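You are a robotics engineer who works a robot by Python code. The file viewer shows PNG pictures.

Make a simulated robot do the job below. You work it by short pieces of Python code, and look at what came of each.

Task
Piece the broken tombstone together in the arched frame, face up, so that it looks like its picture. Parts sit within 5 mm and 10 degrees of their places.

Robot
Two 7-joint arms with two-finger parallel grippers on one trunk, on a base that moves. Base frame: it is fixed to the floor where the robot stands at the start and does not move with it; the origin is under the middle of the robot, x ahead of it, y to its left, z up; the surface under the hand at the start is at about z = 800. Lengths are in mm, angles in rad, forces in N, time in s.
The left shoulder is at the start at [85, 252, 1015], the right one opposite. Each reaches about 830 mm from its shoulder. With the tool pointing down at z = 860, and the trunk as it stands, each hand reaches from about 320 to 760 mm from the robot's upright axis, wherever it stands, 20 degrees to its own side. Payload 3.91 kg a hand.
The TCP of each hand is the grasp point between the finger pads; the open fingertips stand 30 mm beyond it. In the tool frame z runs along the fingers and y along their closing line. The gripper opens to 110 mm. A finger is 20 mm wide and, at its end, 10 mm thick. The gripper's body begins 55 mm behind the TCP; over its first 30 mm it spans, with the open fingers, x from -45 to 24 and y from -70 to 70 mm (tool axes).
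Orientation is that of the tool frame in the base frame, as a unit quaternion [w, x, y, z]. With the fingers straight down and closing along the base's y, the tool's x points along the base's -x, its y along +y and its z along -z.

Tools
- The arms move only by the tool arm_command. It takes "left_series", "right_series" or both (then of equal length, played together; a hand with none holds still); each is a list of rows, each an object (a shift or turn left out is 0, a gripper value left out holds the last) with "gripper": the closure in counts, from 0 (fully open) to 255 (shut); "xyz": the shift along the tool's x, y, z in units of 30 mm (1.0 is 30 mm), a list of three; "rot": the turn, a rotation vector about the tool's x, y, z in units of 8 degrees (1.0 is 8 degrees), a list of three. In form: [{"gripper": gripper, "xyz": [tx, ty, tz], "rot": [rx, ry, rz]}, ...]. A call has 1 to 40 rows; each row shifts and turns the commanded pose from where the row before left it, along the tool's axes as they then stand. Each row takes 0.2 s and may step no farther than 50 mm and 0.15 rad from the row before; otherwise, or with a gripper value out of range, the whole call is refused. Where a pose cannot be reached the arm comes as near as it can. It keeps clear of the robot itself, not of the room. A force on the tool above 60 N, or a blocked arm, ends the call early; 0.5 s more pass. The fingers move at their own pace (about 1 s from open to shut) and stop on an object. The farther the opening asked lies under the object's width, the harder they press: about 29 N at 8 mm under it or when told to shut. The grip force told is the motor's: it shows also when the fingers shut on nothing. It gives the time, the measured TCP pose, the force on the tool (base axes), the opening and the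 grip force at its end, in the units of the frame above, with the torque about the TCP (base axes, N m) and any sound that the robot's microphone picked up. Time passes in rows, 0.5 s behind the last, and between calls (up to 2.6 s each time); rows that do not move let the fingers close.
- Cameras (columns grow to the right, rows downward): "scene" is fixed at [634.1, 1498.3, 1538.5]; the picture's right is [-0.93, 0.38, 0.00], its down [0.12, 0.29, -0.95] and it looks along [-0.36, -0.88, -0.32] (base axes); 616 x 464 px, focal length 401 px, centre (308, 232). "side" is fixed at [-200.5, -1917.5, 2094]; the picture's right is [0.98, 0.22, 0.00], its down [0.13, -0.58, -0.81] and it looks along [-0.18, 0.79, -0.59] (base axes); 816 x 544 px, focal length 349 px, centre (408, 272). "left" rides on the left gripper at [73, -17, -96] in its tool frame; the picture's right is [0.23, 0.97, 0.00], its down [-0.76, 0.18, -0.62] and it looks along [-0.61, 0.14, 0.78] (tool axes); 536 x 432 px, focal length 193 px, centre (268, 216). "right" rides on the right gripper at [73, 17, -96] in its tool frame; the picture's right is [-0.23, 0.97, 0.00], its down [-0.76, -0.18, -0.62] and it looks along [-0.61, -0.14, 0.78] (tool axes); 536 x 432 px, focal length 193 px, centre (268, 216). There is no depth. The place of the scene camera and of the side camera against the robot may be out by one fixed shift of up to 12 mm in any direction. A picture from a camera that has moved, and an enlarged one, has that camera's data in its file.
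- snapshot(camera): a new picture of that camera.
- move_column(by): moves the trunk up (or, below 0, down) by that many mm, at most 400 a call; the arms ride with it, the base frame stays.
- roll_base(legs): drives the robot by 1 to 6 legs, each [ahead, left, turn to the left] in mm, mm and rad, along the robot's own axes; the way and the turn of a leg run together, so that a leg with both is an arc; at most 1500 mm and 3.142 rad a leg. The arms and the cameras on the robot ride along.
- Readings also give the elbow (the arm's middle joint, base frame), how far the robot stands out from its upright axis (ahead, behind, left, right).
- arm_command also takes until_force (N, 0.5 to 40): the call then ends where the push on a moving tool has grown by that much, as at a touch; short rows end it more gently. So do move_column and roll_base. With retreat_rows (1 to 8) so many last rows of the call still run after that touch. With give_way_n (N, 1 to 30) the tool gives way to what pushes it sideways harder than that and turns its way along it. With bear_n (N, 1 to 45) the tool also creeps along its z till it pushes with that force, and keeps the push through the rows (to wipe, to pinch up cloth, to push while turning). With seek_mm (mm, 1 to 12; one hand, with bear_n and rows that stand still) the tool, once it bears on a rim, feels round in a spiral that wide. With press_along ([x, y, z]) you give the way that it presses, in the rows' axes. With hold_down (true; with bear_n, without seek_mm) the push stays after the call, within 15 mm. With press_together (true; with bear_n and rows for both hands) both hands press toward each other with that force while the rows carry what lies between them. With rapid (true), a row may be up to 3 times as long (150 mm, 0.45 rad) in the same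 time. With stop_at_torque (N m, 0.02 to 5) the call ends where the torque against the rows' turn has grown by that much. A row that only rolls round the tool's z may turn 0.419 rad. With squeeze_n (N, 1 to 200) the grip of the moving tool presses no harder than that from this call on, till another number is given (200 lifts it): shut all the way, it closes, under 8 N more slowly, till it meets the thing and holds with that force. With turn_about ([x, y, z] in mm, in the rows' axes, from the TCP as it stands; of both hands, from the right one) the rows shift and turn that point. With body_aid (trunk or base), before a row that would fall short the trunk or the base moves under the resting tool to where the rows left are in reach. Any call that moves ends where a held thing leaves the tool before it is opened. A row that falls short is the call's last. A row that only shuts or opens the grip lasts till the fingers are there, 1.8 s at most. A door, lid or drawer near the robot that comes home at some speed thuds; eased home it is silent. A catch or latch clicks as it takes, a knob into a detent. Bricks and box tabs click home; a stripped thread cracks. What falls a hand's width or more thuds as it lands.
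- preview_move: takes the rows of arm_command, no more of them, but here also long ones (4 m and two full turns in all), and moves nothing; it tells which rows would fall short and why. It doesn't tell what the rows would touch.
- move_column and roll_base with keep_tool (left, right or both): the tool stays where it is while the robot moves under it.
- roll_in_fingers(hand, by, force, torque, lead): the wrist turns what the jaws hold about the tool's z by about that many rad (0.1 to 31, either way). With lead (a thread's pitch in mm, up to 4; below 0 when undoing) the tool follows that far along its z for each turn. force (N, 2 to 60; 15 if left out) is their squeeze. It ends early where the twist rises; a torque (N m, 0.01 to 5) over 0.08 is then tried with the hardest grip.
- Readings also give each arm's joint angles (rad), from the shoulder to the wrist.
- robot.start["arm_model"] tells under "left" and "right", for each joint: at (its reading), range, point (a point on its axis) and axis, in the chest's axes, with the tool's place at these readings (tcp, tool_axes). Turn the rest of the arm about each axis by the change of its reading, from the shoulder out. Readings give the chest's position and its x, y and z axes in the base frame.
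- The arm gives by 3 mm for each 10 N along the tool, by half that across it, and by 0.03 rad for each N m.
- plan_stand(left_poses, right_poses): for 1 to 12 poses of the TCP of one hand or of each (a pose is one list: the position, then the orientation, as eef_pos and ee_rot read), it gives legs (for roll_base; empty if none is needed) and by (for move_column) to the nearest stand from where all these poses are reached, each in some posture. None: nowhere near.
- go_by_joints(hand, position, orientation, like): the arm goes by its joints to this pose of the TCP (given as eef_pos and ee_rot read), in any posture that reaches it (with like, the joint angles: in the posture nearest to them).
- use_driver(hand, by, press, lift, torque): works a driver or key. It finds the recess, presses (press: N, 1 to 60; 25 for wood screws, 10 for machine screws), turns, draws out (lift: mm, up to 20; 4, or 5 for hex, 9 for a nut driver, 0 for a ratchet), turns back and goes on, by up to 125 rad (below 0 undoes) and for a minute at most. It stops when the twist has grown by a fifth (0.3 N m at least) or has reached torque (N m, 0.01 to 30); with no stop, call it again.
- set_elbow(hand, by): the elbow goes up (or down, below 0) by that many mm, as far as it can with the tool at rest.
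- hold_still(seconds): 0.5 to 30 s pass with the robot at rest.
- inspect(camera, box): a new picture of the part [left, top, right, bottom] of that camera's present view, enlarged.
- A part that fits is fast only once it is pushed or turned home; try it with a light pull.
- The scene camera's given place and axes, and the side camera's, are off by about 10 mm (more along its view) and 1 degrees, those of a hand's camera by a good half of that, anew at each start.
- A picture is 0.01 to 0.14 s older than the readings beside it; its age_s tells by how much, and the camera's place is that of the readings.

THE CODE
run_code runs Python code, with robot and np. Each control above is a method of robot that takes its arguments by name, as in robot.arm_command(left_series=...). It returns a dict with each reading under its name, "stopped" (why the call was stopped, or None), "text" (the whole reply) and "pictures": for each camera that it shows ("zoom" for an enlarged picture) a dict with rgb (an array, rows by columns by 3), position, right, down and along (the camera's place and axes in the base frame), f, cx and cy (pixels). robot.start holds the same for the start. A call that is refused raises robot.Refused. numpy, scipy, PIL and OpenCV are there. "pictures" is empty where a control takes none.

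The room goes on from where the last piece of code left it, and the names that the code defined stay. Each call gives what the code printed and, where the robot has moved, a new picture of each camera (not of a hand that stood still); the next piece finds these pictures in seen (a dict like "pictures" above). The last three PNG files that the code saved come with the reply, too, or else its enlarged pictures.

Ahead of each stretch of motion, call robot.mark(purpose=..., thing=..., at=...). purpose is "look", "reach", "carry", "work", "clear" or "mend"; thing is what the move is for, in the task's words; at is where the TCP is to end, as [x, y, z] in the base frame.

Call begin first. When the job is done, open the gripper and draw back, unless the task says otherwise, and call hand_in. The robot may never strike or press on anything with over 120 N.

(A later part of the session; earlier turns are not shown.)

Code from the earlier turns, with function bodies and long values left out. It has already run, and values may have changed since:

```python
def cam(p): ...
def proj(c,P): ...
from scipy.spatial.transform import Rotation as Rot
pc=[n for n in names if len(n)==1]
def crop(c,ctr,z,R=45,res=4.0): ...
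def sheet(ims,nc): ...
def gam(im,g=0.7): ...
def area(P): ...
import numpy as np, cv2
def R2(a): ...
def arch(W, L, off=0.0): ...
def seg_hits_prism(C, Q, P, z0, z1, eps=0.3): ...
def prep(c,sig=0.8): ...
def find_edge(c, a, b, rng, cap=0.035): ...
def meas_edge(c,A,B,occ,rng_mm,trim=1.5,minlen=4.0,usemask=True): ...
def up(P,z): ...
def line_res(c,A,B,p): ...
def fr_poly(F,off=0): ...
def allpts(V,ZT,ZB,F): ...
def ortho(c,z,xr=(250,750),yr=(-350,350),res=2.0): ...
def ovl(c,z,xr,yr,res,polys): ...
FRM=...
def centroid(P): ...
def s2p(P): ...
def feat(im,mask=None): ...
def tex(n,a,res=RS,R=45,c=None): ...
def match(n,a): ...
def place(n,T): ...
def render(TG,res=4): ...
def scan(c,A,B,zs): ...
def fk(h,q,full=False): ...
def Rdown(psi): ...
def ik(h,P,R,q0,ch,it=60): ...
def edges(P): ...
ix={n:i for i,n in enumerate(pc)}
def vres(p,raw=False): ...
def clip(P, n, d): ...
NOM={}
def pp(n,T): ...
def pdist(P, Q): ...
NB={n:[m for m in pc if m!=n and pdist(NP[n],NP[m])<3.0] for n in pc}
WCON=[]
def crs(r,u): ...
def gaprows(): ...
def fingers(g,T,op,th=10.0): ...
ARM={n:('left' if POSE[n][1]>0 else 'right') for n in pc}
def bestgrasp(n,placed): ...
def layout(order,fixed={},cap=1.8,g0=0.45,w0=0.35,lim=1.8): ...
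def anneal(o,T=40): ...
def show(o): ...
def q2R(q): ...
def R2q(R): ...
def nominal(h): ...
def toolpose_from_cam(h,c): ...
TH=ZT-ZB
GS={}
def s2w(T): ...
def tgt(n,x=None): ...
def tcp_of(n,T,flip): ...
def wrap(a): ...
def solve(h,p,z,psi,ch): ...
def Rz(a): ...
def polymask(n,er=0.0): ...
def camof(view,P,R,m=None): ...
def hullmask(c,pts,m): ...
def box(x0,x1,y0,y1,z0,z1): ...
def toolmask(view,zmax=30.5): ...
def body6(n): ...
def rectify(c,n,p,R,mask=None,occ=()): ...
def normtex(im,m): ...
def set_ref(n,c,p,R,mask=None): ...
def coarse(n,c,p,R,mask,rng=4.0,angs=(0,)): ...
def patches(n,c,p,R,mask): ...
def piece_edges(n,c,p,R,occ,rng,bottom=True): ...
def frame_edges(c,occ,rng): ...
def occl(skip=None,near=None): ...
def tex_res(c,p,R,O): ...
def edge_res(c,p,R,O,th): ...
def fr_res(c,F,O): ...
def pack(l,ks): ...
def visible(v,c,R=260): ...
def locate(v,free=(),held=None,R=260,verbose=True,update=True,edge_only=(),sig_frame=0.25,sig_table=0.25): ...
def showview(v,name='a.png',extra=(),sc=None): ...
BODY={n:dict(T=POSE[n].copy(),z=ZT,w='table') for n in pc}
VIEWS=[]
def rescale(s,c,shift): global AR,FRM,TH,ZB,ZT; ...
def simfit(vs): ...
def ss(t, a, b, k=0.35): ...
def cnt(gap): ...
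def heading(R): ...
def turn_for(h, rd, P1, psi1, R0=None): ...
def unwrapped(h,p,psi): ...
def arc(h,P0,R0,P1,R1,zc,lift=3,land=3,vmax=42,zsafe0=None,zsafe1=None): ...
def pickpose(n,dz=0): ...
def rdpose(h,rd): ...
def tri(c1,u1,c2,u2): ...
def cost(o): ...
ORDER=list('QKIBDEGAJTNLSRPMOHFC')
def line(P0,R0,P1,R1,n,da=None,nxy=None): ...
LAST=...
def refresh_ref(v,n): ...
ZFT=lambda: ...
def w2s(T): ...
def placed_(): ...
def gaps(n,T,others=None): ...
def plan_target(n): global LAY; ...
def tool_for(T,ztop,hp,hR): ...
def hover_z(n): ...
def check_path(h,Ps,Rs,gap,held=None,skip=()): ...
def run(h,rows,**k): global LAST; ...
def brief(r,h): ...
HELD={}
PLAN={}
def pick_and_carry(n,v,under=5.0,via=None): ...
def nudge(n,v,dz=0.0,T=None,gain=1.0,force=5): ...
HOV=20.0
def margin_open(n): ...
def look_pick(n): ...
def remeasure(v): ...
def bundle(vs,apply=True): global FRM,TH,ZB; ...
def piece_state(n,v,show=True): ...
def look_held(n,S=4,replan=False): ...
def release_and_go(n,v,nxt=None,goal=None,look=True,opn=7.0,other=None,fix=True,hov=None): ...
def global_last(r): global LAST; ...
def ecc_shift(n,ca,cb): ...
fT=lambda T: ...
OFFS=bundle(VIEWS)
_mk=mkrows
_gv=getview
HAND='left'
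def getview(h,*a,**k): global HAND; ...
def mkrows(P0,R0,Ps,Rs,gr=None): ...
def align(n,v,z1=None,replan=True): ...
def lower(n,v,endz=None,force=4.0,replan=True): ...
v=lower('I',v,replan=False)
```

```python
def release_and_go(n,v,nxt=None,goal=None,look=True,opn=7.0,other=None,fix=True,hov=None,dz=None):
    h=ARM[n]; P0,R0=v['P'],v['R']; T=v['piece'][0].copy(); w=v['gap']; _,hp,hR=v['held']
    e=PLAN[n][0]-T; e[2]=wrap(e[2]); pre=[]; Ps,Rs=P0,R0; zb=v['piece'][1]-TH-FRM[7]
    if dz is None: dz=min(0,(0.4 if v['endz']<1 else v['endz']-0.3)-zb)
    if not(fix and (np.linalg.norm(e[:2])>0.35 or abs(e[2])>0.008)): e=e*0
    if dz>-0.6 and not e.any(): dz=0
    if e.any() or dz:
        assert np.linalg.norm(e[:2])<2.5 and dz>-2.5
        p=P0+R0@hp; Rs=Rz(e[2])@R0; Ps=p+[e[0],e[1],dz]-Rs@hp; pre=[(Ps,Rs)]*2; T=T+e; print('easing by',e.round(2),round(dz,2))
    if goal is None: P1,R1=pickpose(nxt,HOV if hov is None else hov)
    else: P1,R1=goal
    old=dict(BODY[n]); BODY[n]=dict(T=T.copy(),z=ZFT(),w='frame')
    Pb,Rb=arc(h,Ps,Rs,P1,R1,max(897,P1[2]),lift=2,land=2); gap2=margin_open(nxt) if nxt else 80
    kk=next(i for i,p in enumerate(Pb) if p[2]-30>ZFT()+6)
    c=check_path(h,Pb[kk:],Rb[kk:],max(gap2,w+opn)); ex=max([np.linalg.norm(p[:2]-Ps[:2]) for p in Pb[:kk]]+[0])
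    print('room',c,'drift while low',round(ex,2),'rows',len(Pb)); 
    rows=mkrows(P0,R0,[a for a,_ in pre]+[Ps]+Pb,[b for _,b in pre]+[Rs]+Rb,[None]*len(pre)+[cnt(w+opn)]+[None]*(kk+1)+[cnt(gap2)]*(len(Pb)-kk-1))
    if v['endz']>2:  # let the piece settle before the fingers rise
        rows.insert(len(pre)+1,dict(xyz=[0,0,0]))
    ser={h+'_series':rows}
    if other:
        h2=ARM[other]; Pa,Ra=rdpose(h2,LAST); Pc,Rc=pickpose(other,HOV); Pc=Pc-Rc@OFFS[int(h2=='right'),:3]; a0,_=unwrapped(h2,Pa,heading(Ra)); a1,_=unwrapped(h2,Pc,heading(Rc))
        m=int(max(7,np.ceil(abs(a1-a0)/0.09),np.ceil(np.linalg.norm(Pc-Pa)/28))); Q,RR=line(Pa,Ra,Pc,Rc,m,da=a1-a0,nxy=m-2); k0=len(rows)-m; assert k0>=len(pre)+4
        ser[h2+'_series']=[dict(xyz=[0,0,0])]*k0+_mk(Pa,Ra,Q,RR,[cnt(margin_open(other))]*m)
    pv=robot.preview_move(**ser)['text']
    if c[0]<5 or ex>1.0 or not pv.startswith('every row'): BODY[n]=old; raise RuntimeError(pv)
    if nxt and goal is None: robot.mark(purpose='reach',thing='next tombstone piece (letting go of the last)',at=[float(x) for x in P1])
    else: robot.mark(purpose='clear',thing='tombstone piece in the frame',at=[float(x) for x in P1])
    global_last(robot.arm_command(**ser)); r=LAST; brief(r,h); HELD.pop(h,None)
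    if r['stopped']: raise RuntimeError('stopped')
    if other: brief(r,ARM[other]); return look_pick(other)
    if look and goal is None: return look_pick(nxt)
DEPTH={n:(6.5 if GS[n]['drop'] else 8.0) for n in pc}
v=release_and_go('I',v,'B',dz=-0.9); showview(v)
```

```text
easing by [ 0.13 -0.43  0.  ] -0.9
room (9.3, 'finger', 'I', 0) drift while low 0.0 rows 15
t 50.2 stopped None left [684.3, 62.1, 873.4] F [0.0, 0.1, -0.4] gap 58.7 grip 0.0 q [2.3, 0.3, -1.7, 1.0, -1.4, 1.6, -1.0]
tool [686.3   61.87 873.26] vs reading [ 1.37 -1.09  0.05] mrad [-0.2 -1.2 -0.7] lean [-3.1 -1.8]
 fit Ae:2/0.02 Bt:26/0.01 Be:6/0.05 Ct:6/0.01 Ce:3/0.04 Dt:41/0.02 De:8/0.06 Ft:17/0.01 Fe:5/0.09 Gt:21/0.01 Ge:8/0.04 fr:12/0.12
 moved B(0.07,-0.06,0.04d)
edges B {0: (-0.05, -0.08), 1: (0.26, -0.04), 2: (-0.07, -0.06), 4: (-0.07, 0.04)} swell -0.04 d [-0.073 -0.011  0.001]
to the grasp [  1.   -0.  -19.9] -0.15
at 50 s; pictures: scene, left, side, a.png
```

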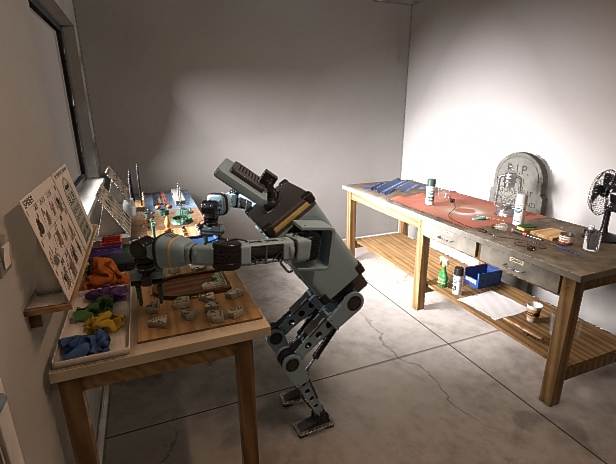

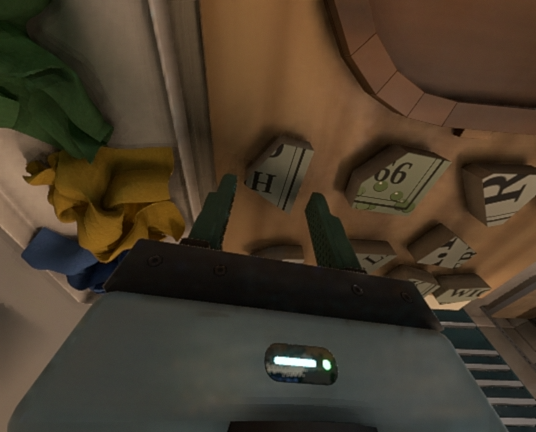

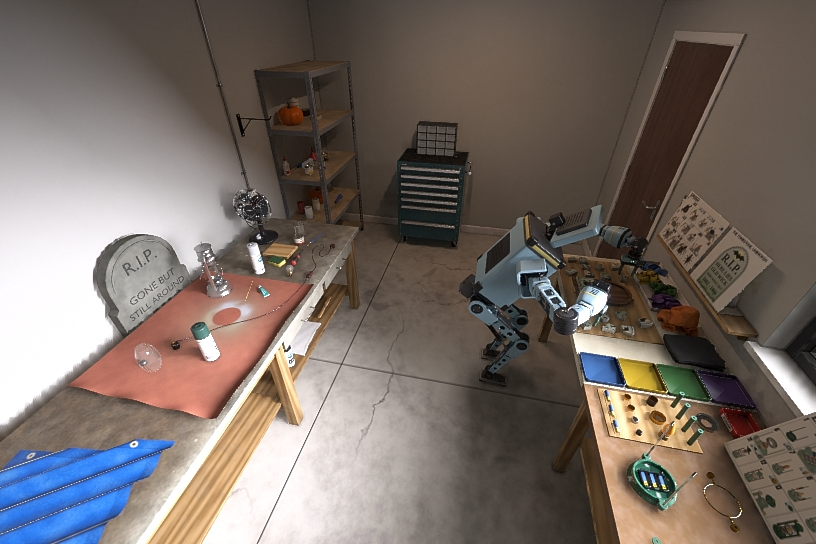

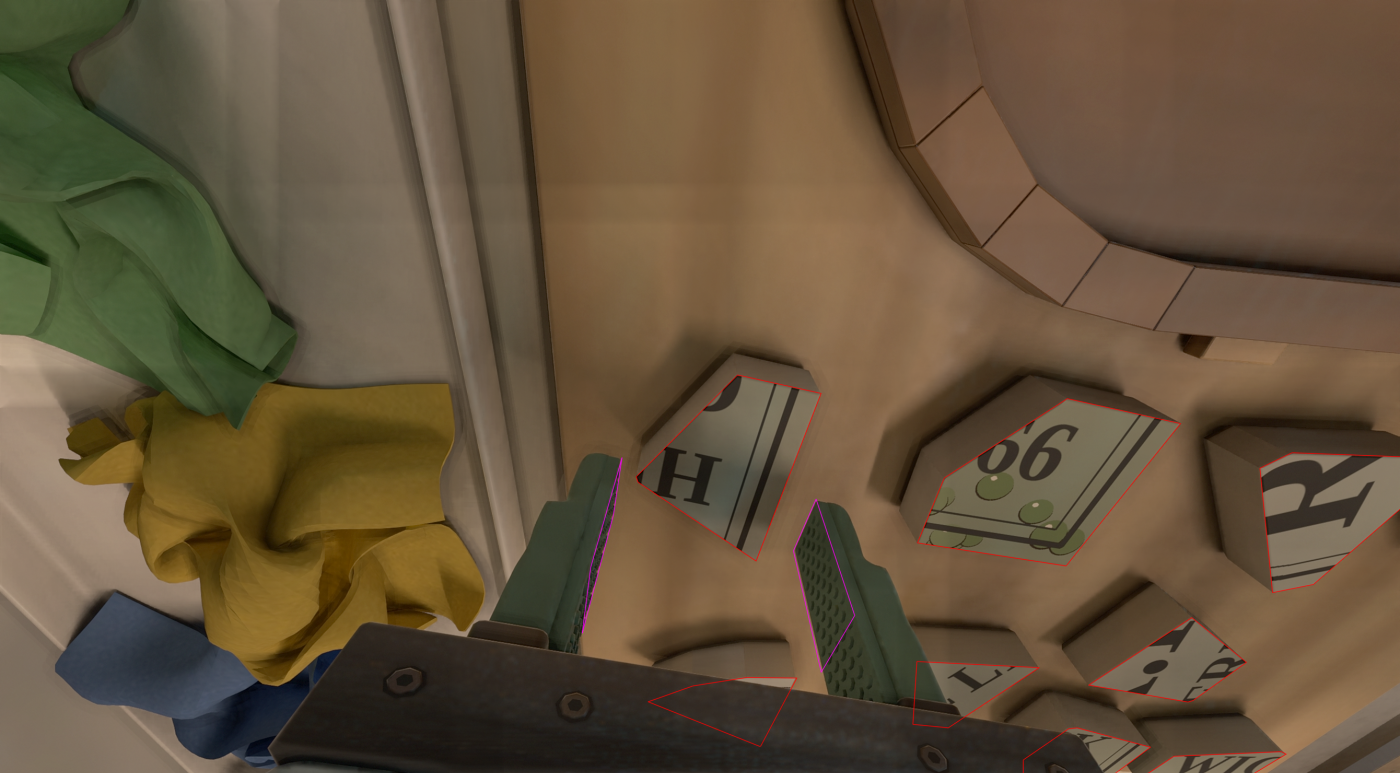

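```python
def hover_z(n): return (ZFT() if any(BODY[m]['w']=='frame' for m in NB[n]) else FRM[6]+2)+5.3+TH
def sane_held(n,v):
    T,z,R=v['piece']; O=v['heldO']; e=T-PLAN[n][0]
    assert len(O['x'])>=8, 'few print marks on the held piece'
    assert np.abs(R[:2,2]).max()<0.03, 'piece leans'
    assert np.linalg.norm(e[:2]-PLAN[n][1])<4.5 and abs(wrap(e[2]))<0.09, 'far from the entry'
    assert z-TH-ZFT()>2.6, 'hangs low'
    assert v['OF'] is not None and len(v['OF']['a'])>=5 or sum(len(o['x']) for o in v['OT'].values())>50, 'few marks on the frame'
    assert np.linalg.norm(v['P']-v['P0'])<4.5
def do_piece(n,v):
    v=pick_and_carry(n,v); sane_held(n,v); return lower(n,v)
v=do_piece('B',v)
```

```text
target B off its place [-0.82  0.87] 0.1 entry offset [ 1.8 -2. ] room 2.23 least later room 1.59 g0 0.45
off by [  1.   -0.  -19.9] room down (32.7, 'finger', 'D', 0) room on the way (5.9, 'piece', 'K', 17) rows 18
t 52.2 stopped None left [687.4, 64.0, 853.6] F [0.8, 0.0, -0.1] gap 46.6 grip 14.1 q [2.3, 0.3, -1.7, 1.0, -1.5, 1.5, -1.0]
t 56.1 stopped None left [533.9, -36.2, 885.9] F [0.2, 0.4, -1.5] gap 46.6 grip 14.2 q [2.3, 0.4, -1.6, 1.7, -1.4, 1.6, -1.8]
held coarse 0.95 [1.  0.2 0. ]
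held B n 21 rms 0.042 shift [ 0.92  0.16 -0.14] turn [-0.31 -0.4   0.17]
tool [533.6  -35.97 885.67] vs reading [-1.52 -0.42  0.49] mrad [-0.6 -1.5  1.4] lean [ 2.9 -2.3]
 fit Ct:15/0.01 Ce:5/0.09 Dt:15/0.02 De:3/0.04 Ft:17/0.02 Fe:4/0.15 Gt:21/0.01 Ge:6/0.07 Kt:13/0.01 fr:20/0.07
 moved 
piece: bottom over floor 24.28 lean [-9.8 -3.3] off target [ 0.67 -0.04] -0.0 depth in grip 8.14 gaps {'K': 1.14, 'w12': 2.25, 'w13': 0.46}
target B off its place [-0.79  0.87] 0.1 entry offset [ 1.8 -2. ] room 2.23 least later room 1.59 g0 0.45
fingers over [] end height 0.7 fingers over the rim 4.46
heights [23.7 23.2 21.5 19.7 15.7 11.7  9.5  7.3  3.3  1.8  0.7] slide [0.   0.   0.   0.   0.   0.   0.   0.06 0.91 1.   1.  ]
t 58.7 stopped None left [533.1, -36.4, 863.4] F [0.1, 0.5, 0.3] gap 46.6 grip 14.2 q [2.3, 0.4, -1.6, 1.7, -1.5, 1.6, -1.8]
held coarse 0.95 [0. 0. 0.]
held B n 21 rms 0.04 shift [ 0.01 -0.   -0.01] turn [-0.   -0.01  0.  ]
tool [532.45 -36.13 863.11] vs reading [-1.64 -0.29  0.36] mrad [-1.   0.9 -1.8] lean [-3.5  0.9]
 fit Ct:15/0.01 Ce:5/0.10 Dt:13/0.02 De:3/0.03 Ft:15/0.02 Fe:4/0.07 Gt:21/0.00 Ge:7/0.06 Kt:13/0.01 fr:14/0.06
 moved 
piece: bottom over floor 1.8 lean [-3.6 -6.5] off target [-0.66 -0.13] -0.05 depth in grip 8.15 gaps {'K': 0.02, 'w12': 2.52, 'w13': 0.56}
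asked [ -0.42   0.11 -23.65] error [-0.73 -0.28  1.09]
at 59 s; pictures: scene, left, side, a.png
```

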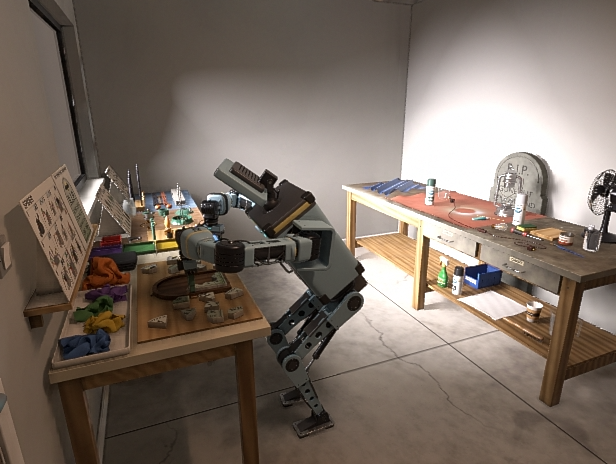

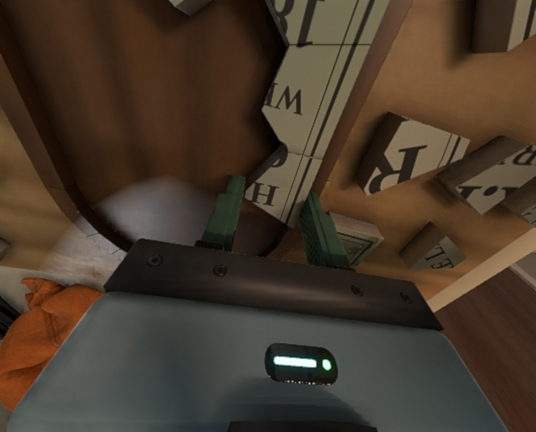

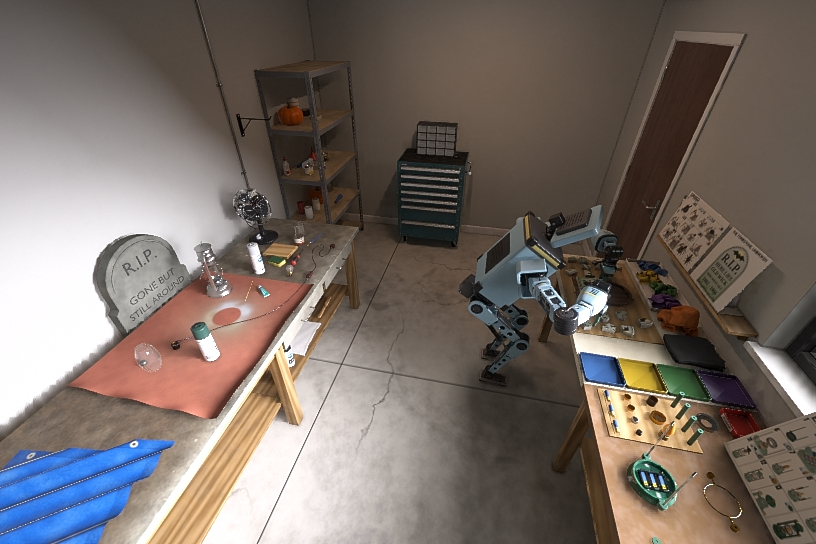

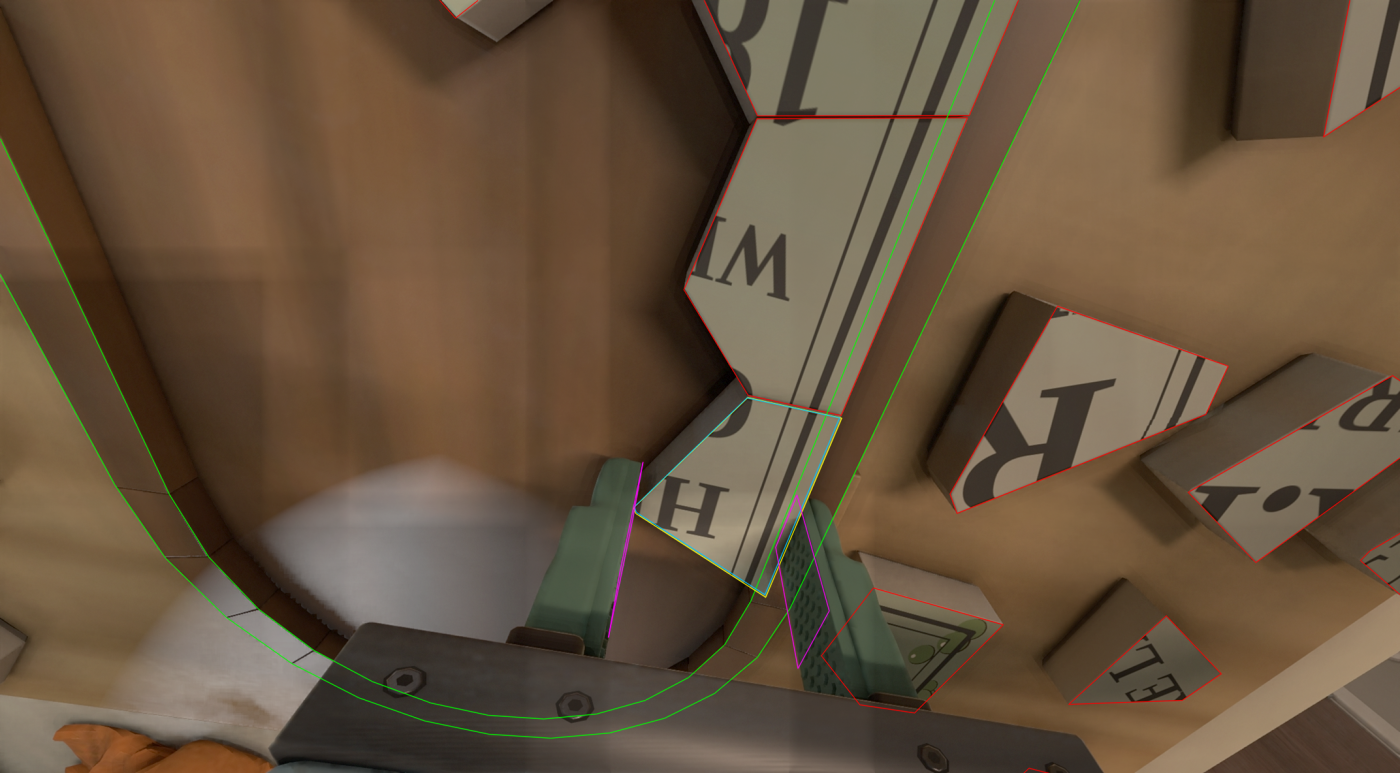

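```python
def hover_z(n): return (ZFT() if any(BODY[m]['w']=='frame' for m in NB[n]) else FRM[6]+2)+6.3+TH
def visible(v,c,R=260):
    out=[]; H,W=c['rgb'].shape[:2]
    for n in pc:
        if BODY[n]['w']=='hand': continue
        p,_=body6(n)
        if (p-c['position'])@c['along']<30 or np.linalg.norm(p[:2]-v['P'][:2])>R: continue
        uv=proj(c,up(pp(n,BODY[n]['T'])*0.7+0.3*p[:2],p[2]))
        if ((uv[:,0]>0)&(uv[:,0]<W)&(uv[:,1]>0)&(uv[:,1]<H)).sum()>=2: out.append(n)
    return out
def sane_pick(n,v):
    Pg,Rg=pickpose(n); e=Pg-v['P']
    assert n in v['OT'] and len(v['OT'][n]['x'])>=8 and np.linalg.norm(e[:2])<5 and -25<e[2]<-14 and np.linalg.norm(v['P']-v['P0'])<4.5
def step(prev,v,n,**k):
    v=release_and_go(prev,v,n,**k); globals()['v']=v; sane_pick(n,v)
    v=pick_and_carry(n,v); globals()['v']=v; sane_held(n,v); return lower(n,v)
v=step('B',v,'D')
```

```text
easing by [0.66 0.13 0.  ] -1.4
room (12.6, 'finger', 'D', 9) drift while low 0.0 rows 12
t 62.2 stopped None left [579.7, 59.4, 872.6] F [0.8, 0.1, -0.3] gap 74.6 grip 0.1 q [2.3, 0.6, -1.6, 1.6, -1.4, 1.6, -1.3]
tool [579.49  58.1  872.25] vs reading [ 0.49 -2.61  0.19] mrad [-1.1 -1.6  0.7] lean [-0.8 -5. ]
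 fit Ct:4/0.02 Ce:3/0.03 Dt:40/0.03 De:5/0.06 Et:34/0.01 Ee:7/0.11 Ft:17/0.02 Fe:6/0.14 Gt:21/0.01 Ge:7/0.03 Ht:17/0.01 He:7/0.07 fr:15/0.08
 moved D(0.02,-0.17,0.08d)
edges D {1: (0.01, 0.06), 2: (0.17, 0.06), 3: (0.01, 0.03), 4: (0.07, 0.11)} swell 0.06 d [ 0.017 -0.042  0.004]
to the grasp [ -1.1   0.9 -18.9] 0.43
target D off its place [-0.2  -0.93] -0.0 entry offset [1.8 1.3] room 1.67 least later room 1.59 g0 0.45
off by [ -1.1   0.9 -18.9] room down (20.0, 'finger', 'frame', 0) room on the way (6.9, 'piece', 'I', 19) rows 20
t 64.2 stopped None left [578.2, 60.8, 854.6] F [0.1, 0.1, -0.2] gap 62.6 grip 14.1 q [2.3, 0.6, -1.7, 1.6, -1.5, 1.5, -1.3]
t 68.6 stopped None left [418.7, -176.3, 890.7] F [0.0, -0.3, -1.1] gap 62.3 grip 14.4 q [2.5, 0.0, -1.7, 1.8, -1.2, 1.4, 1.0]
held coarse 0.91 [0.4 0.  0. ]
held D n 39 rms 0.05 shift [0.29 0.2  0.19] turn [ 0.1   0.11 -0.18]
tool [ 420.96 -176.71  889.66] vs reading [ 1.49 -0.91  0.01] mrad [ 0.7 -0.2  1.6] lean [1.2 1.2]
 fit Bt:22/0.01 It:2/0.03 Kt:13/0.01 Nt:21/0.00 Ne:6/0.03 Ot:15/0.01 Oe:9/0.07 Qt:22/0.02 fr:8/0.29
 moved B(-0.33,-0.19,-0.11d)
piece: bottom over floor 27.98 lean [-3.8 -1.4] off target [1.96 2.68] 0.13 depth in grip 7.81 gaps {'I': 0.38, 'w0': 3.0, 'w14': 2.74}
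target D off its place [-0.37 -0.88] -0.0 entry offset [2.5 1.3] room 1.71 least later room 1.5 g0 0.45
fingers over [] end height 0.7 fingers over the rim 5.02
heights [26.  23.2 21.5 19.7 15.7 11.7  9.5  7.3  3.3  1.8  0.7] slide [0.   0.   0.   0.   0.   0.   0.   0.06 0.91 1.   1.  ]
t 71.1 stopped None left [416.0, -178.5, 863.3] F [2.1, 1.0, -0.4] gap 62.3 grip 14.6 q [2.5, 0.0, -1.7, 1.8, -1.3, 1.4, 1.1]
held coarse 0.95 [0. 0. 0.]
held D n 38 rms 0.049 shift [-0.01 -0.01  0.02] turn [-0.01 -0.01 -0.  ]
tool [ 418.39 -179.64  863.12] vs reading [0.99 0.44 0.35] mrad [ 2.   0.5 -1.9] lean [0.8 3.6]
 fit Bt:14/0.01 It:5/0.01 Kt:11/0.01 Nt:20/0.01 Ne:6/0.03 Ot:15/0.02 Oe:8/0.05 Qt:3/0.01 fr:9/0.05
 moved I(0.16,0.26,-0.05d)
piece: bottom over floor 1.42 lean [-3.2 -3.7] off target [-0.45 -0.25] -0.08 depth in grip 7.78 gaps {'I': 2.9, 'w0': 0.17, 'w14': 0.15}
asked [ -2.05  -2.59 -27.25] error [-0.52 -0.34  0.71]
at 71 s; pictures: scene, left, side, a.png
```

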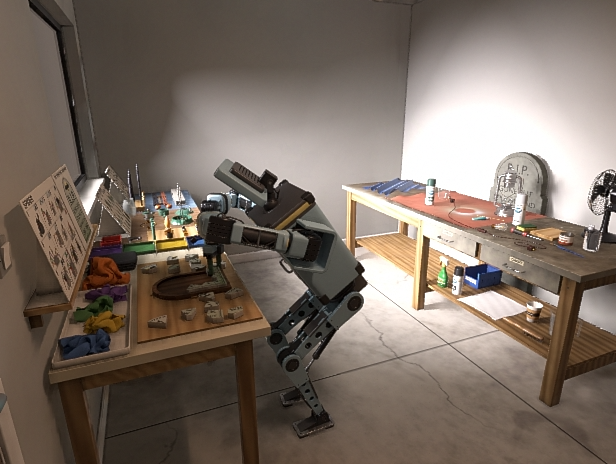

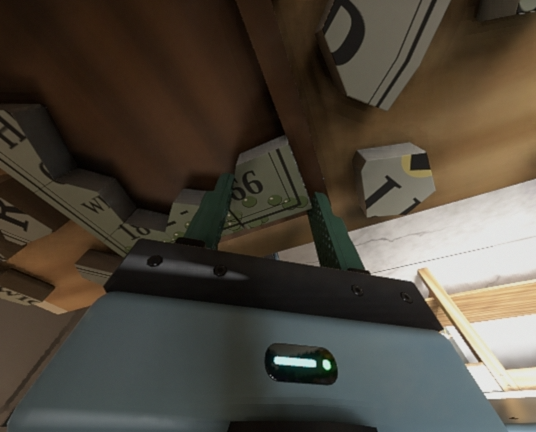

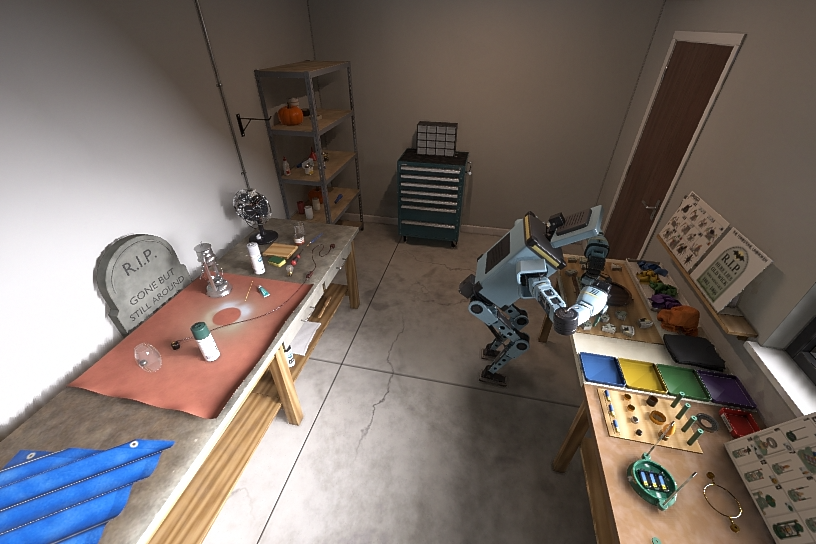

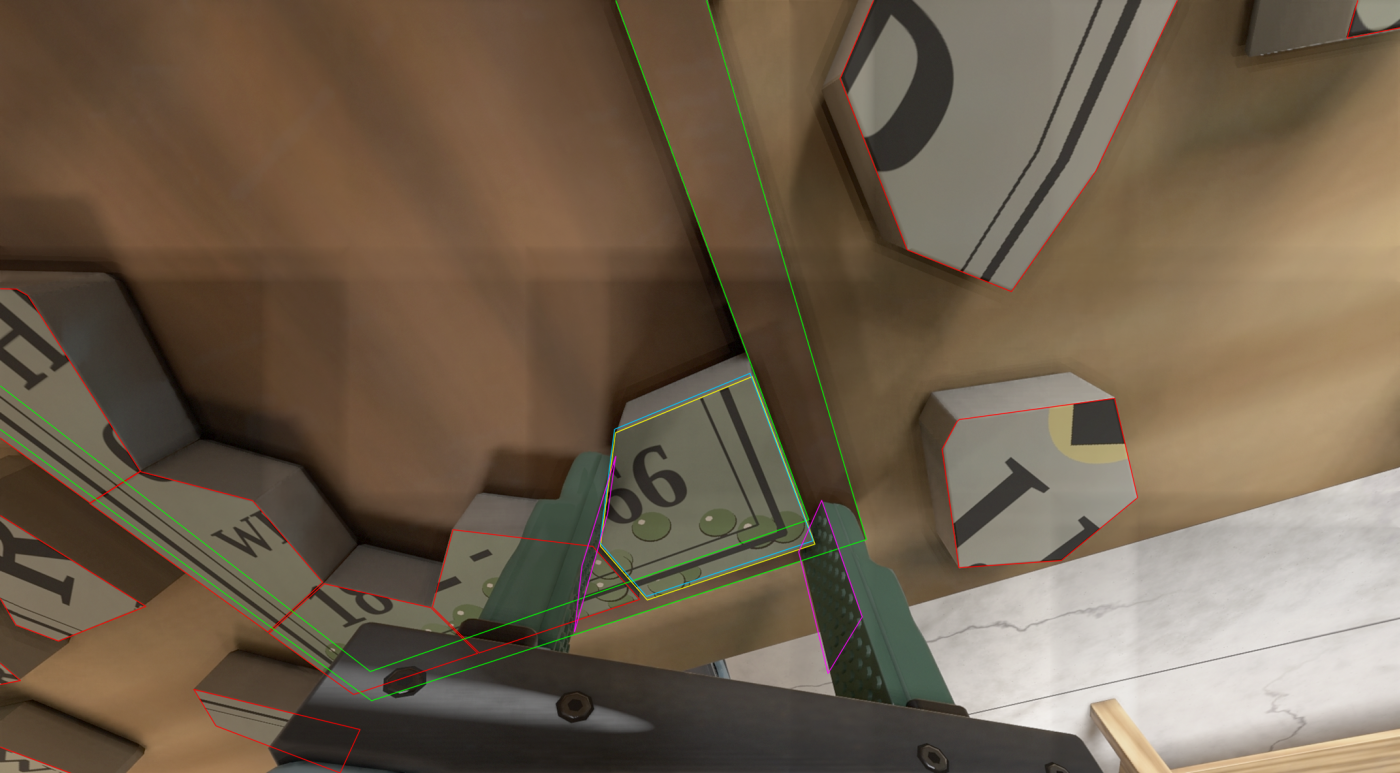

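```python
v=step('D',v,'E')
```

```text
easing by [0.45 0.25 0.  ] -1.02
room (9.9, 'finger', 'D', 0) drift while low 0.0 rows 18
t 75.7 stopped None left [476.3, 201.2, 872.6] F [0.3, 0.8, 0.3] gap 71.2 grip 0.0 q [2.5, 1.1, -1.8, 2.1, -1.4, 1.6, -0.2]
tool [476.98 200.6  871.35] vs reading [ 1.97 -1.7  -0.23] mrad [-1.  -0.2 -1.3] lean [-5.3 -7.7]
 fit Ct:15/0.02 Ce:3/0.07 Et:34/0.01 Ee:7/0.06 Ft:17/0.03 Fe:5/0.06 Gt:6/0.00 Ge:5/0.07 Ht:1/0.05 He:4/0.09 Jt:13/0.00 Je:3/0.03
 moved E(-0.04,-0.03,0.01d)
edges E {0: (0.08, -0.07), 1: (-0.02, -0.06), 3: (-0.01, -0.03), 4: (-0.17, 0.15), 5: (-0.13, 0.0)} swell -0.03 d [ 0.091 -0.018 -0.002]
to the grasp [ -0.2   0.8 -18. ] 0.02
target E off its place [-0.58 -0.93] -0.0 entry offset [1.8 1.9] room 2.24 least later room 1.47 g0 0.45
off by [ -0.2   0.8 -18. ] room down (3.4, 'finger', 'H', 4) room on the way (3.9, 'finger', 'H', 1) rows 21
t 77.7 stopped None left [476.3, 203.1, 852.8] F [-0.6, -0.6, 0.1] gap 58.9 grip 14.4 q [2.5, 1.1, -1.8, 2.1, -1.5, 1.5, -0.2]
t 82.2 stopped None left [490.9, -175.5, 888.5] F [0.4, 0.3, -0.2] gap 58.9 grip 13.9 q [2.5, 0.0, -1.8, 1.5, -1.2, 1.4, 2.0]
held coarse 0.81 [-0.1  0.6  0. ]
held E n 27 rms 0.046 shift [ 0.76  0.35 -1.37] turn [ 0.07  0.03 -0.06]
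tool [ 492.72 -174.68  887.57] vs reading [1.33 1.97 0.14] mrad [ 0.6  1.3 -2.2] lean [-2.1  6.2]
 fit Dt:9/0.01 It:23/0.02 Kt:14/0.02 Mt:22/0.02 Me:7/0.08 Nt:5/0.00 Ne:3/0.06 Oe:3/0.03 Qt:34/0.01 Re:2/0.11 fr:19/0.05
 moved D(-0.40,-0.18,-0.15d) I(0.11,0.28,-0.03d)
piece: bottom over floor 27.46 lean [ 2.3 -7.6] off target [3.24 3.87] 0.35 depth in grip 9.37 gaps {'D': 3.99, 'w0': 4.05}
target E off its place [-0.81 -0.93] -0.0 entry offset [1.6 1.9] room 2.22 least later room 1.43 g0 0.45
fingers over [] end height 0.7 fingers over the rim 3.48
heights [25.5 23.2 21.5 19.7 15.7 11.7  9.5  7.3  3.3  1.8  0.7] slide [0.   0.   0.   0.   0.   0.   0.   0.06 0.91 1.   1.  ]
t 84.7 stopped None left [489.1, -179.4, 859.7] F [-0.5, 0.6, -0.4] gap 58.9 grip 14.6 q [2.5, -0.0, -1.8, 1.5, -1.2, 1.3, 2.0]
held coarse 0.83 [0. 0. 0.]
held E n 28 rms 0.048 shift [ 0.1  -0.01 -0.14] turn [ 0.06  0.14 -0.04]
tool [ 489.35 -178.52  860.32] vs reading [ 1.75  1.02 -0.45] mrad [ 0.2 -0.4 -1.1] lean [ 2.7 -4.9]
 fit Dt:8/0.02 It:23/0.02 Kt:9/0.03 Mt:22/0.02 Me:7/0.10 Ne:4/0.04 Qt:25/0.01 Re:1/0.02 fr:12/0.09
 moved M(0.02,-0.31,0.03d)
piece: bottom over floor 0.31 lean [-3.9  1.4] off target [ 0.28 -0.08] -0.16 depth in grip 9.51 gaps {'D': 1.0, 'w0': 0.26}
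asked [ -3.52  -3.75 -26.75] error [ 0.15 -0.09 -0.51]
at 85 s; pictures: scene, left, side, a.png
```

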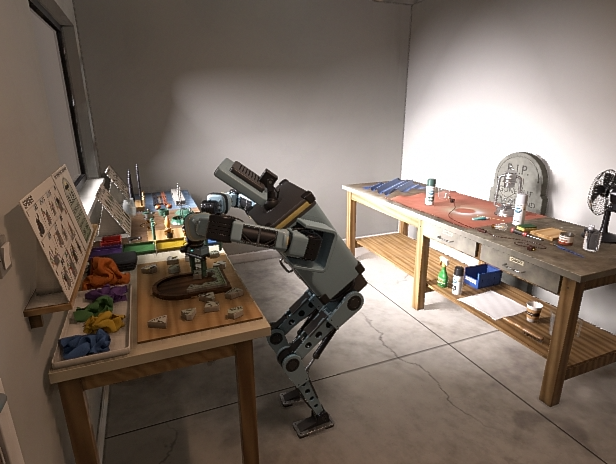

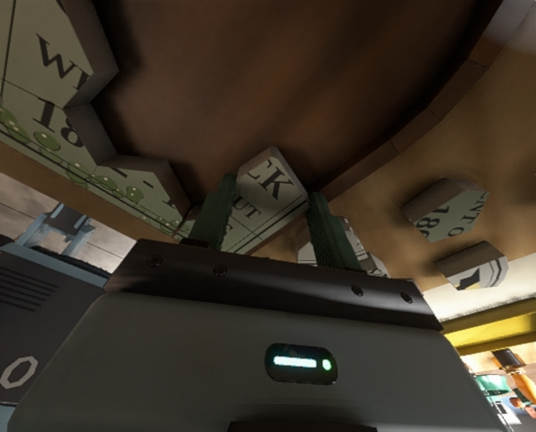

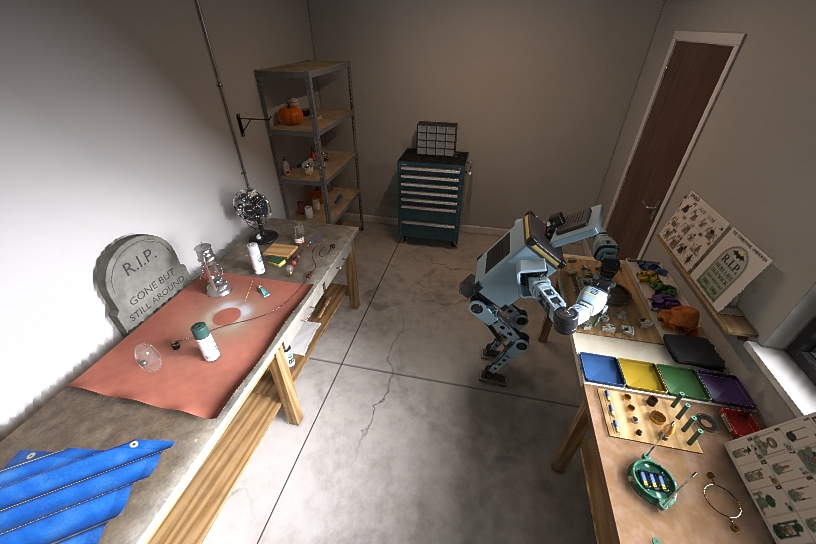

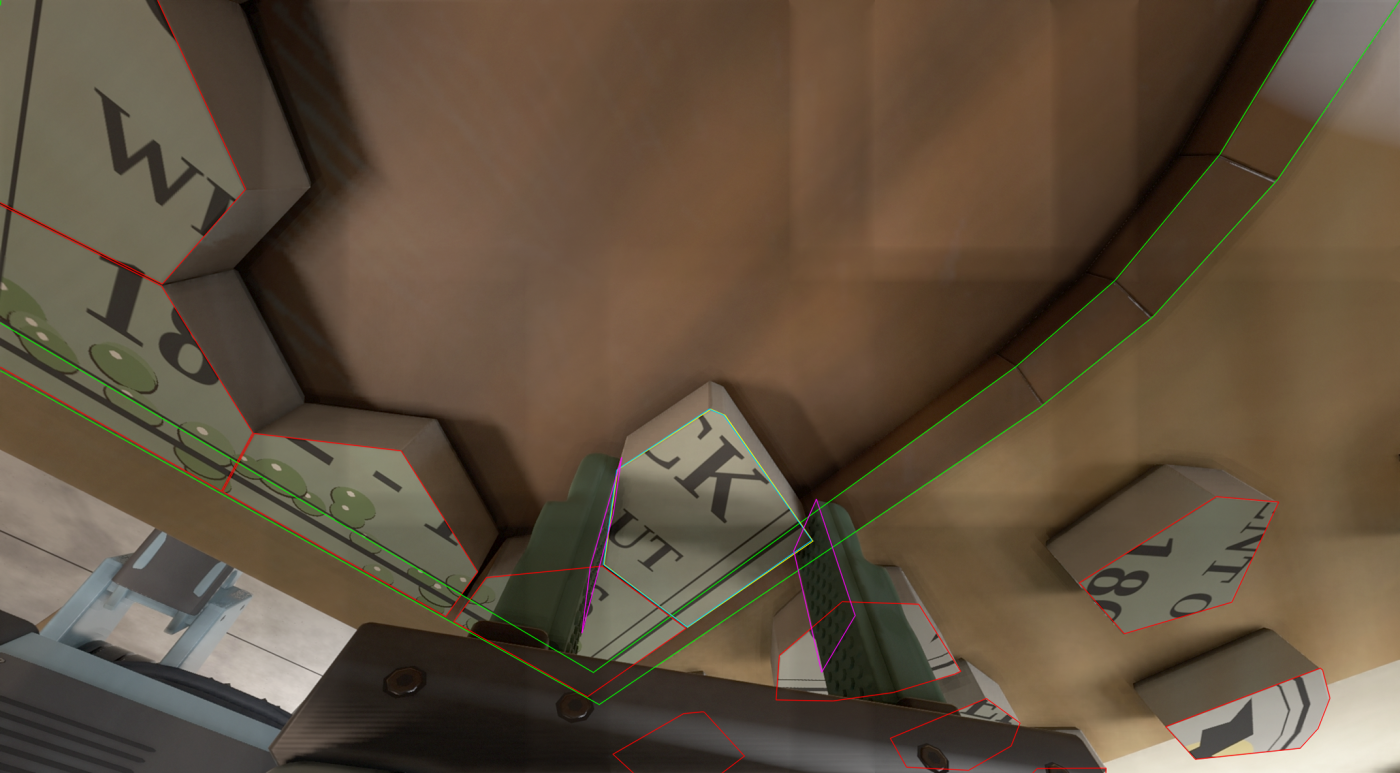

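```python
v=step('E',v,'G')
```

```text
room (8.9, 'finger', 'E', 0) drift while low 0.0 rows 13
t 88.1 stopped None left [474.3, 57.2, 874.1] F [-0.7, -0.1, 0.1] gap 67.6 grip 0.1 q [2.6, 0.7, -1.9, 2.1, -1.3, 1.4, 1.4]
tool [474.61  57.9  873.7 ] vs reading [ 2.23  0.2  -0.79] mrad [-0.1  1.1  0.8] lean [-1.6  2.2]
 fit Bt:21/0.01 Ft:17/0.02 Fe:5/0.06 Gt:19/0.01 Ge:6/0.06 Ht:17/0.01 He:6/0.05 It:8/0.03 Jt:7/0.00 Je:4/0.11 Kt:9/0.02 fr:9/0.07
 moved G(0.01,-0.09,0.06d)
edges G {0: (0.22, 0.01), 1: (-0.0, -0.03), 2: (0.01, 0.19), 3: (0.04, 0.09), 4: (-0.06, -0.07)} swell 0.05 d [0.025 0.103 0.001]
to the grasp [  0.5   0.1 -20.3] -0.19
target G off its place [-0.82  0.93] -0.0 entry offset [ 0.6 -2. ] room 2.25 least later room 1.55 g0 0.45
off by [  0.5   0.1 -20.3] room down (3.7, 'finger', 'F', 4) room on the way (6.9, 'piece', 'B', 8) rows 9
t 90.0 stopped None left [472.9, 57.7, 853.4] F [-0.7, -1.1, 0.5] gap 54.9 grip 14.1 q [2.5, 0.7, -1.9, 2.1, -1.4, 1.4, 1.4]
t 92.3 stopped None left [562.4, -42.2, 890.4] F [-0.6, 1.1, 0.3] gap 54.9 grip 14.1 q [2.5, 0.3, -1.8, 1.6, -1.3, 1.5, 0.8]
held coarse 0.98 [-0.2  0.1  0. ]
held G n 17 rms 0.028 shift [ 0.06  0.09 -0.39] turn [-0.06 -0.05 -0.3 ]
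tool [564.23 -41.93 888.89] vs reading [ 1.74 -0.3  -0.21] mrad [ 1.9 -1.9  0.1] lean [3.1 0.1]
 fit Bt:12/0.01 Ct:15/0.02 Ce:5/0.09 Dt:21/0.02 Et:33/0.01 Fe:1/0.03 Kt:5/0.01 fr:29/0.14
 moved 
piece: bottom over floor 27.79 lean [-1.8  0.6] off target [ 1.46 -3.61] 0.06 depth in grip 8.39 gaps {'B': 3.82, 'w12': 3.92, 'w13': 4.03}
target G off its place [-0.95  0.93] -0.0 entry offset [ 0.6 -2. ] room 2.21 least later room 1.56 g0 0.45
fingers over [] end height 0.7 fingers over the rim 4.47
heights [25.8 23.2 21.5 19.7 15.7 11.7  9.5  7.3  3.3  1.8  0.7] slide [0.   0.   0.   0.   0.   0.   0.   0.06 0.91 1.   1.  ]
t 94.8 stopped None left [559.9, -37.6, 861.9] F [0.1, -0.3, -1.2] gap 54.9 grip 13.9 q [2.4, 0.4, -1.8, 1.6, -1.3, 1.4, 0.8]
held coarse 0.97 [0. 0. 0.]
held G n 16 rms 0.02 shift [ 0.01 -0.   -0.  ] turn [0.04 0.18 0.03]
tool [561.36 -38.47 861.33] vs reading [2.41 0.76 0.86] mrad [ 1.4  0.2 -0.2] lean [2.8 0.5]
 fit Bt:21/0.01 Ct:14/0.02 Ce:5/0.05 Dt:3/0.00 Et:33/0.01 fr:18/0.15
 moved E(0.26,-0.09,0.02d)
piece: bottom over floor 0.23 lean [-4.7  0.7] off target [-1.27 -0.13] 0.07 depth in grip 8.39 gaps {'B': -0.1, 'w12': 0.8, 'w13': 0.52}
asked [ -1.54   3.6  -27.08] error [-1.33 -0.13 -0.48]
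at 95 s; pictures: scene, left, side, a.png
```

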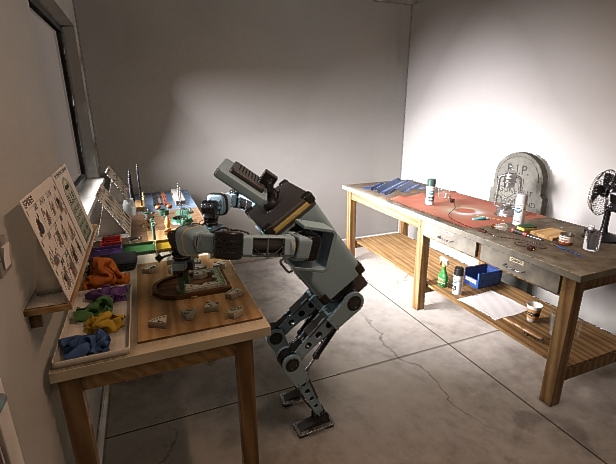

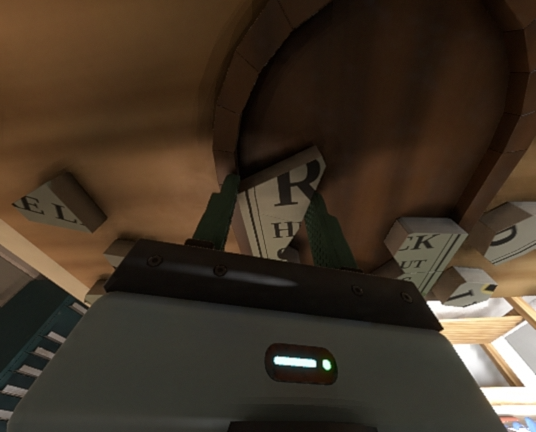

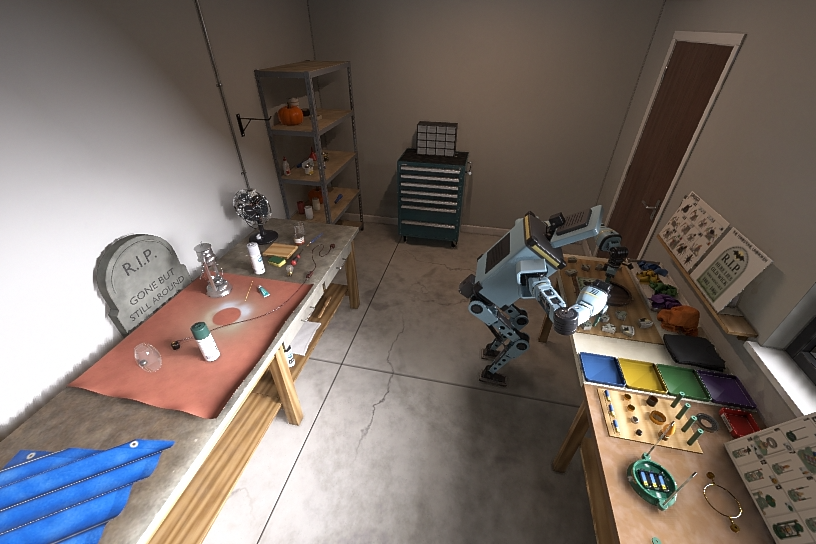

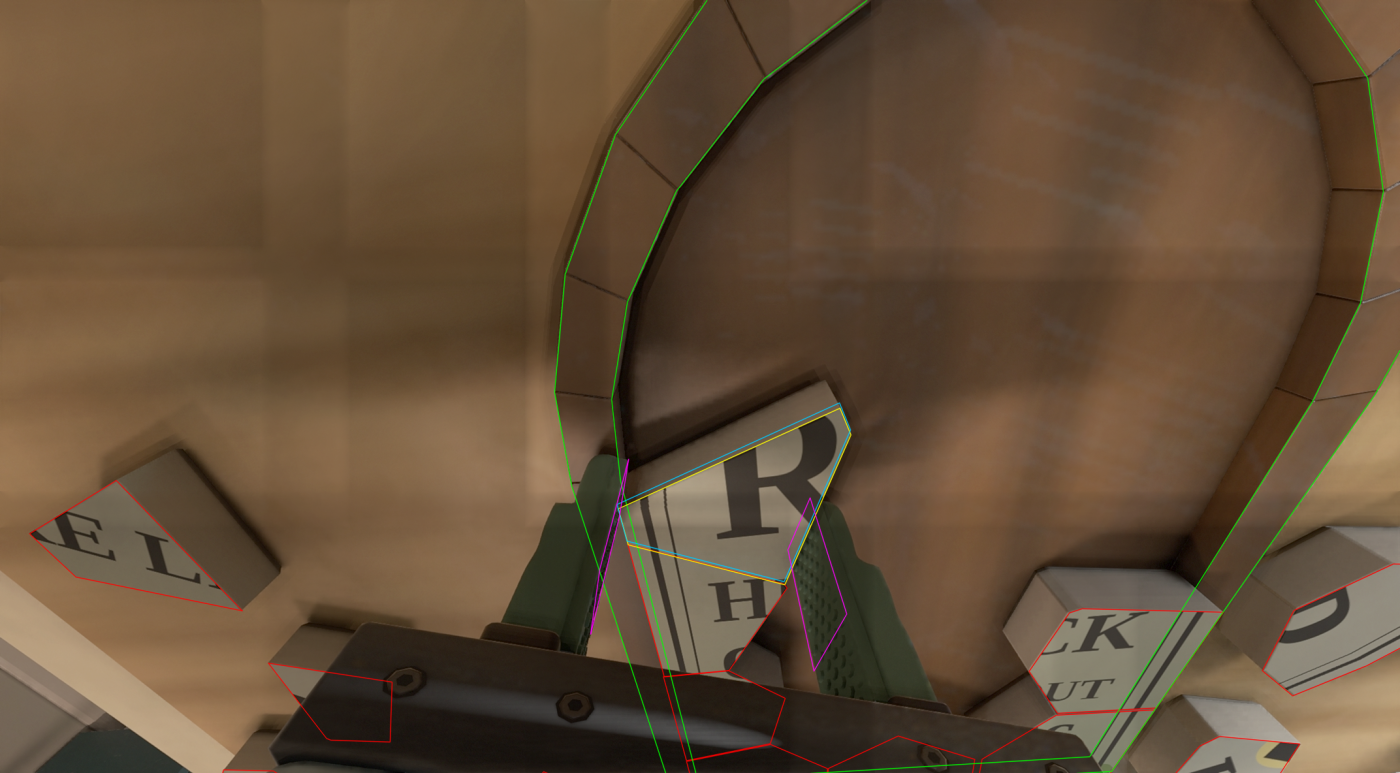

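```python
def later_room(n,T):
    fx={m:w2s(BODY[m]['T'])-np.r_[NOM[m],0] for m in placed_()}; fx[n]=w2s(T)-np.r_[NOM[n],0]
    x=layout(ORDER,fx,g0=0.3,w0=0.25)
    if x is None: return -9,{}
    c={m:round(float(x[100+ix[m]]),2) for m in pc if m not in fx}
    return (min(c.values())+0.1*sum(c.values()) if c else 0),c
def need_fix(n,v):
    a,ca=later_room(n,v['piece'][0]); b,cb=later_room(n,PLAN[n][0]); off=np.linalg.norm(w2s(v['piece'][0])[:2]-NOM[n])
    print('as it is',round(a,2),'off its place',round(off,2),'eased',round(b,2),{m:(ca.get(m),cb[m]) for m in cb if cb[m]<1.79 or ca.get(m,0)<1.79})
    return b>a+0.06 or off>2.3
def fetch(prev,v,n,**k):
    k.setdefault('fix',need_fix(prev,v))
    v=release_and_go(prev,v,n,**k); globals()['v']=v; sane_pick(n,v)
    v=pick_and_carry(n,v); globals()['v']=v; sane_held(n,v); return v
v=fetch('G',v,'A')
```

```text
as it is 3.86 off its place 2.37 eased 3.94 {'F': (1.61, 1.75), 'H': (1.68, 1.66), 'M': (1.66, 1.71), 'O': (1.61, 1.66), 'R': (1.76, 1.76), 'T': (1.61, 1.66)}
easing by [ 1.27  0.13 -0.  ] 0
room (9.6, 'finger', 'G', 0) drift while low 0.0 rows 17
t 99.2 stopped None left [671.6, 180.7, 875.0] F [0.1, 0.8, -0.4] gap 73.8 grip 0.0 q [2.3, 0.6, -1.7, 1.1, -1.4, 1.6, -1.2]
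tool [672.6  179.45 874.85] vs reading [ 1.38 -2.25  1.52] mrad [-0.8 -1.2  0.3] lean [-3.1 -3.5]
 fit At:22/0.02 Ae:8/0.04 Ct:14/0.03 Ce:6/0.06
 moved A(0.11,0.07,0.03d)
edges A {0: (0.05, 0.07), 1: (0.05, -0.05), 2: (0.07, 0.05), 3: (0.11, 0.04), 5: (0.0, 0.2)} swell 0.06 d [ 0.197 -0.023  0.   ]
to the grasp [  0.8   1.2 -20. ] 0.18
target A off its place [-1.15  1.1 ] 0.14 entry offset [ 2.2 -2.6] room 1.68 least later room 1.57 g0 0.45
off by [  0.8   1.2 -20. ] room down (44.6, 'finger', 'C', 0) room on the way (6.8, 'piece', 'G', 27) rows 28
t 101.1 stopped None left [672.9, 183.0, 854.6] F [0.6, -0.1, 0.1] gap 60.1 grip 13.1 q [2.3, 0.6, -1.7, 1.1, -1.4, 1.5, -1.2]
t 107.1 stopped None left [593.1, -38.4, 889.9] F [0.4, 0.8, 0.1] gap 60.1 grip 12.5 q [2.5, 0.3, -1.9, 1.4, -1.2, 1.4, 1.8]
held coarse 0.88 [1.2 0.1 0. ]
held A n 22 rms 0.015 shift [ 1.37  0.23 -0.05] turn [-0.13  0.1   0.19]
tool [594.19 -35.99 889.21] vs reading [ 1.6   2.23 -0.31] mrad [-1.   2.5  0.3] lean [-3.6  4.3]
 fit Bt:2/0.01 Ft:11/0.03 Fe:3/0.06 Gt:10/0.02 Jt:14/0.01 Je:5/0.05 Kt:3/0.00 fr:23/0.09
 moved G(-0.15,0.23,0.13d)
piece: bottom over floor 26.22 lean [ 0.8 -3.7] off target [ 4.22 -0.52] -0.46 depth in grip 6.55 gaps {'G': 4.14, 'w9': -0.66, 'w10': -0.96, 'w11': -0.43, 'w12': 0.22, 'w13': 0.75}
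at 107 s; pictures: scene, left, side, a.png
```

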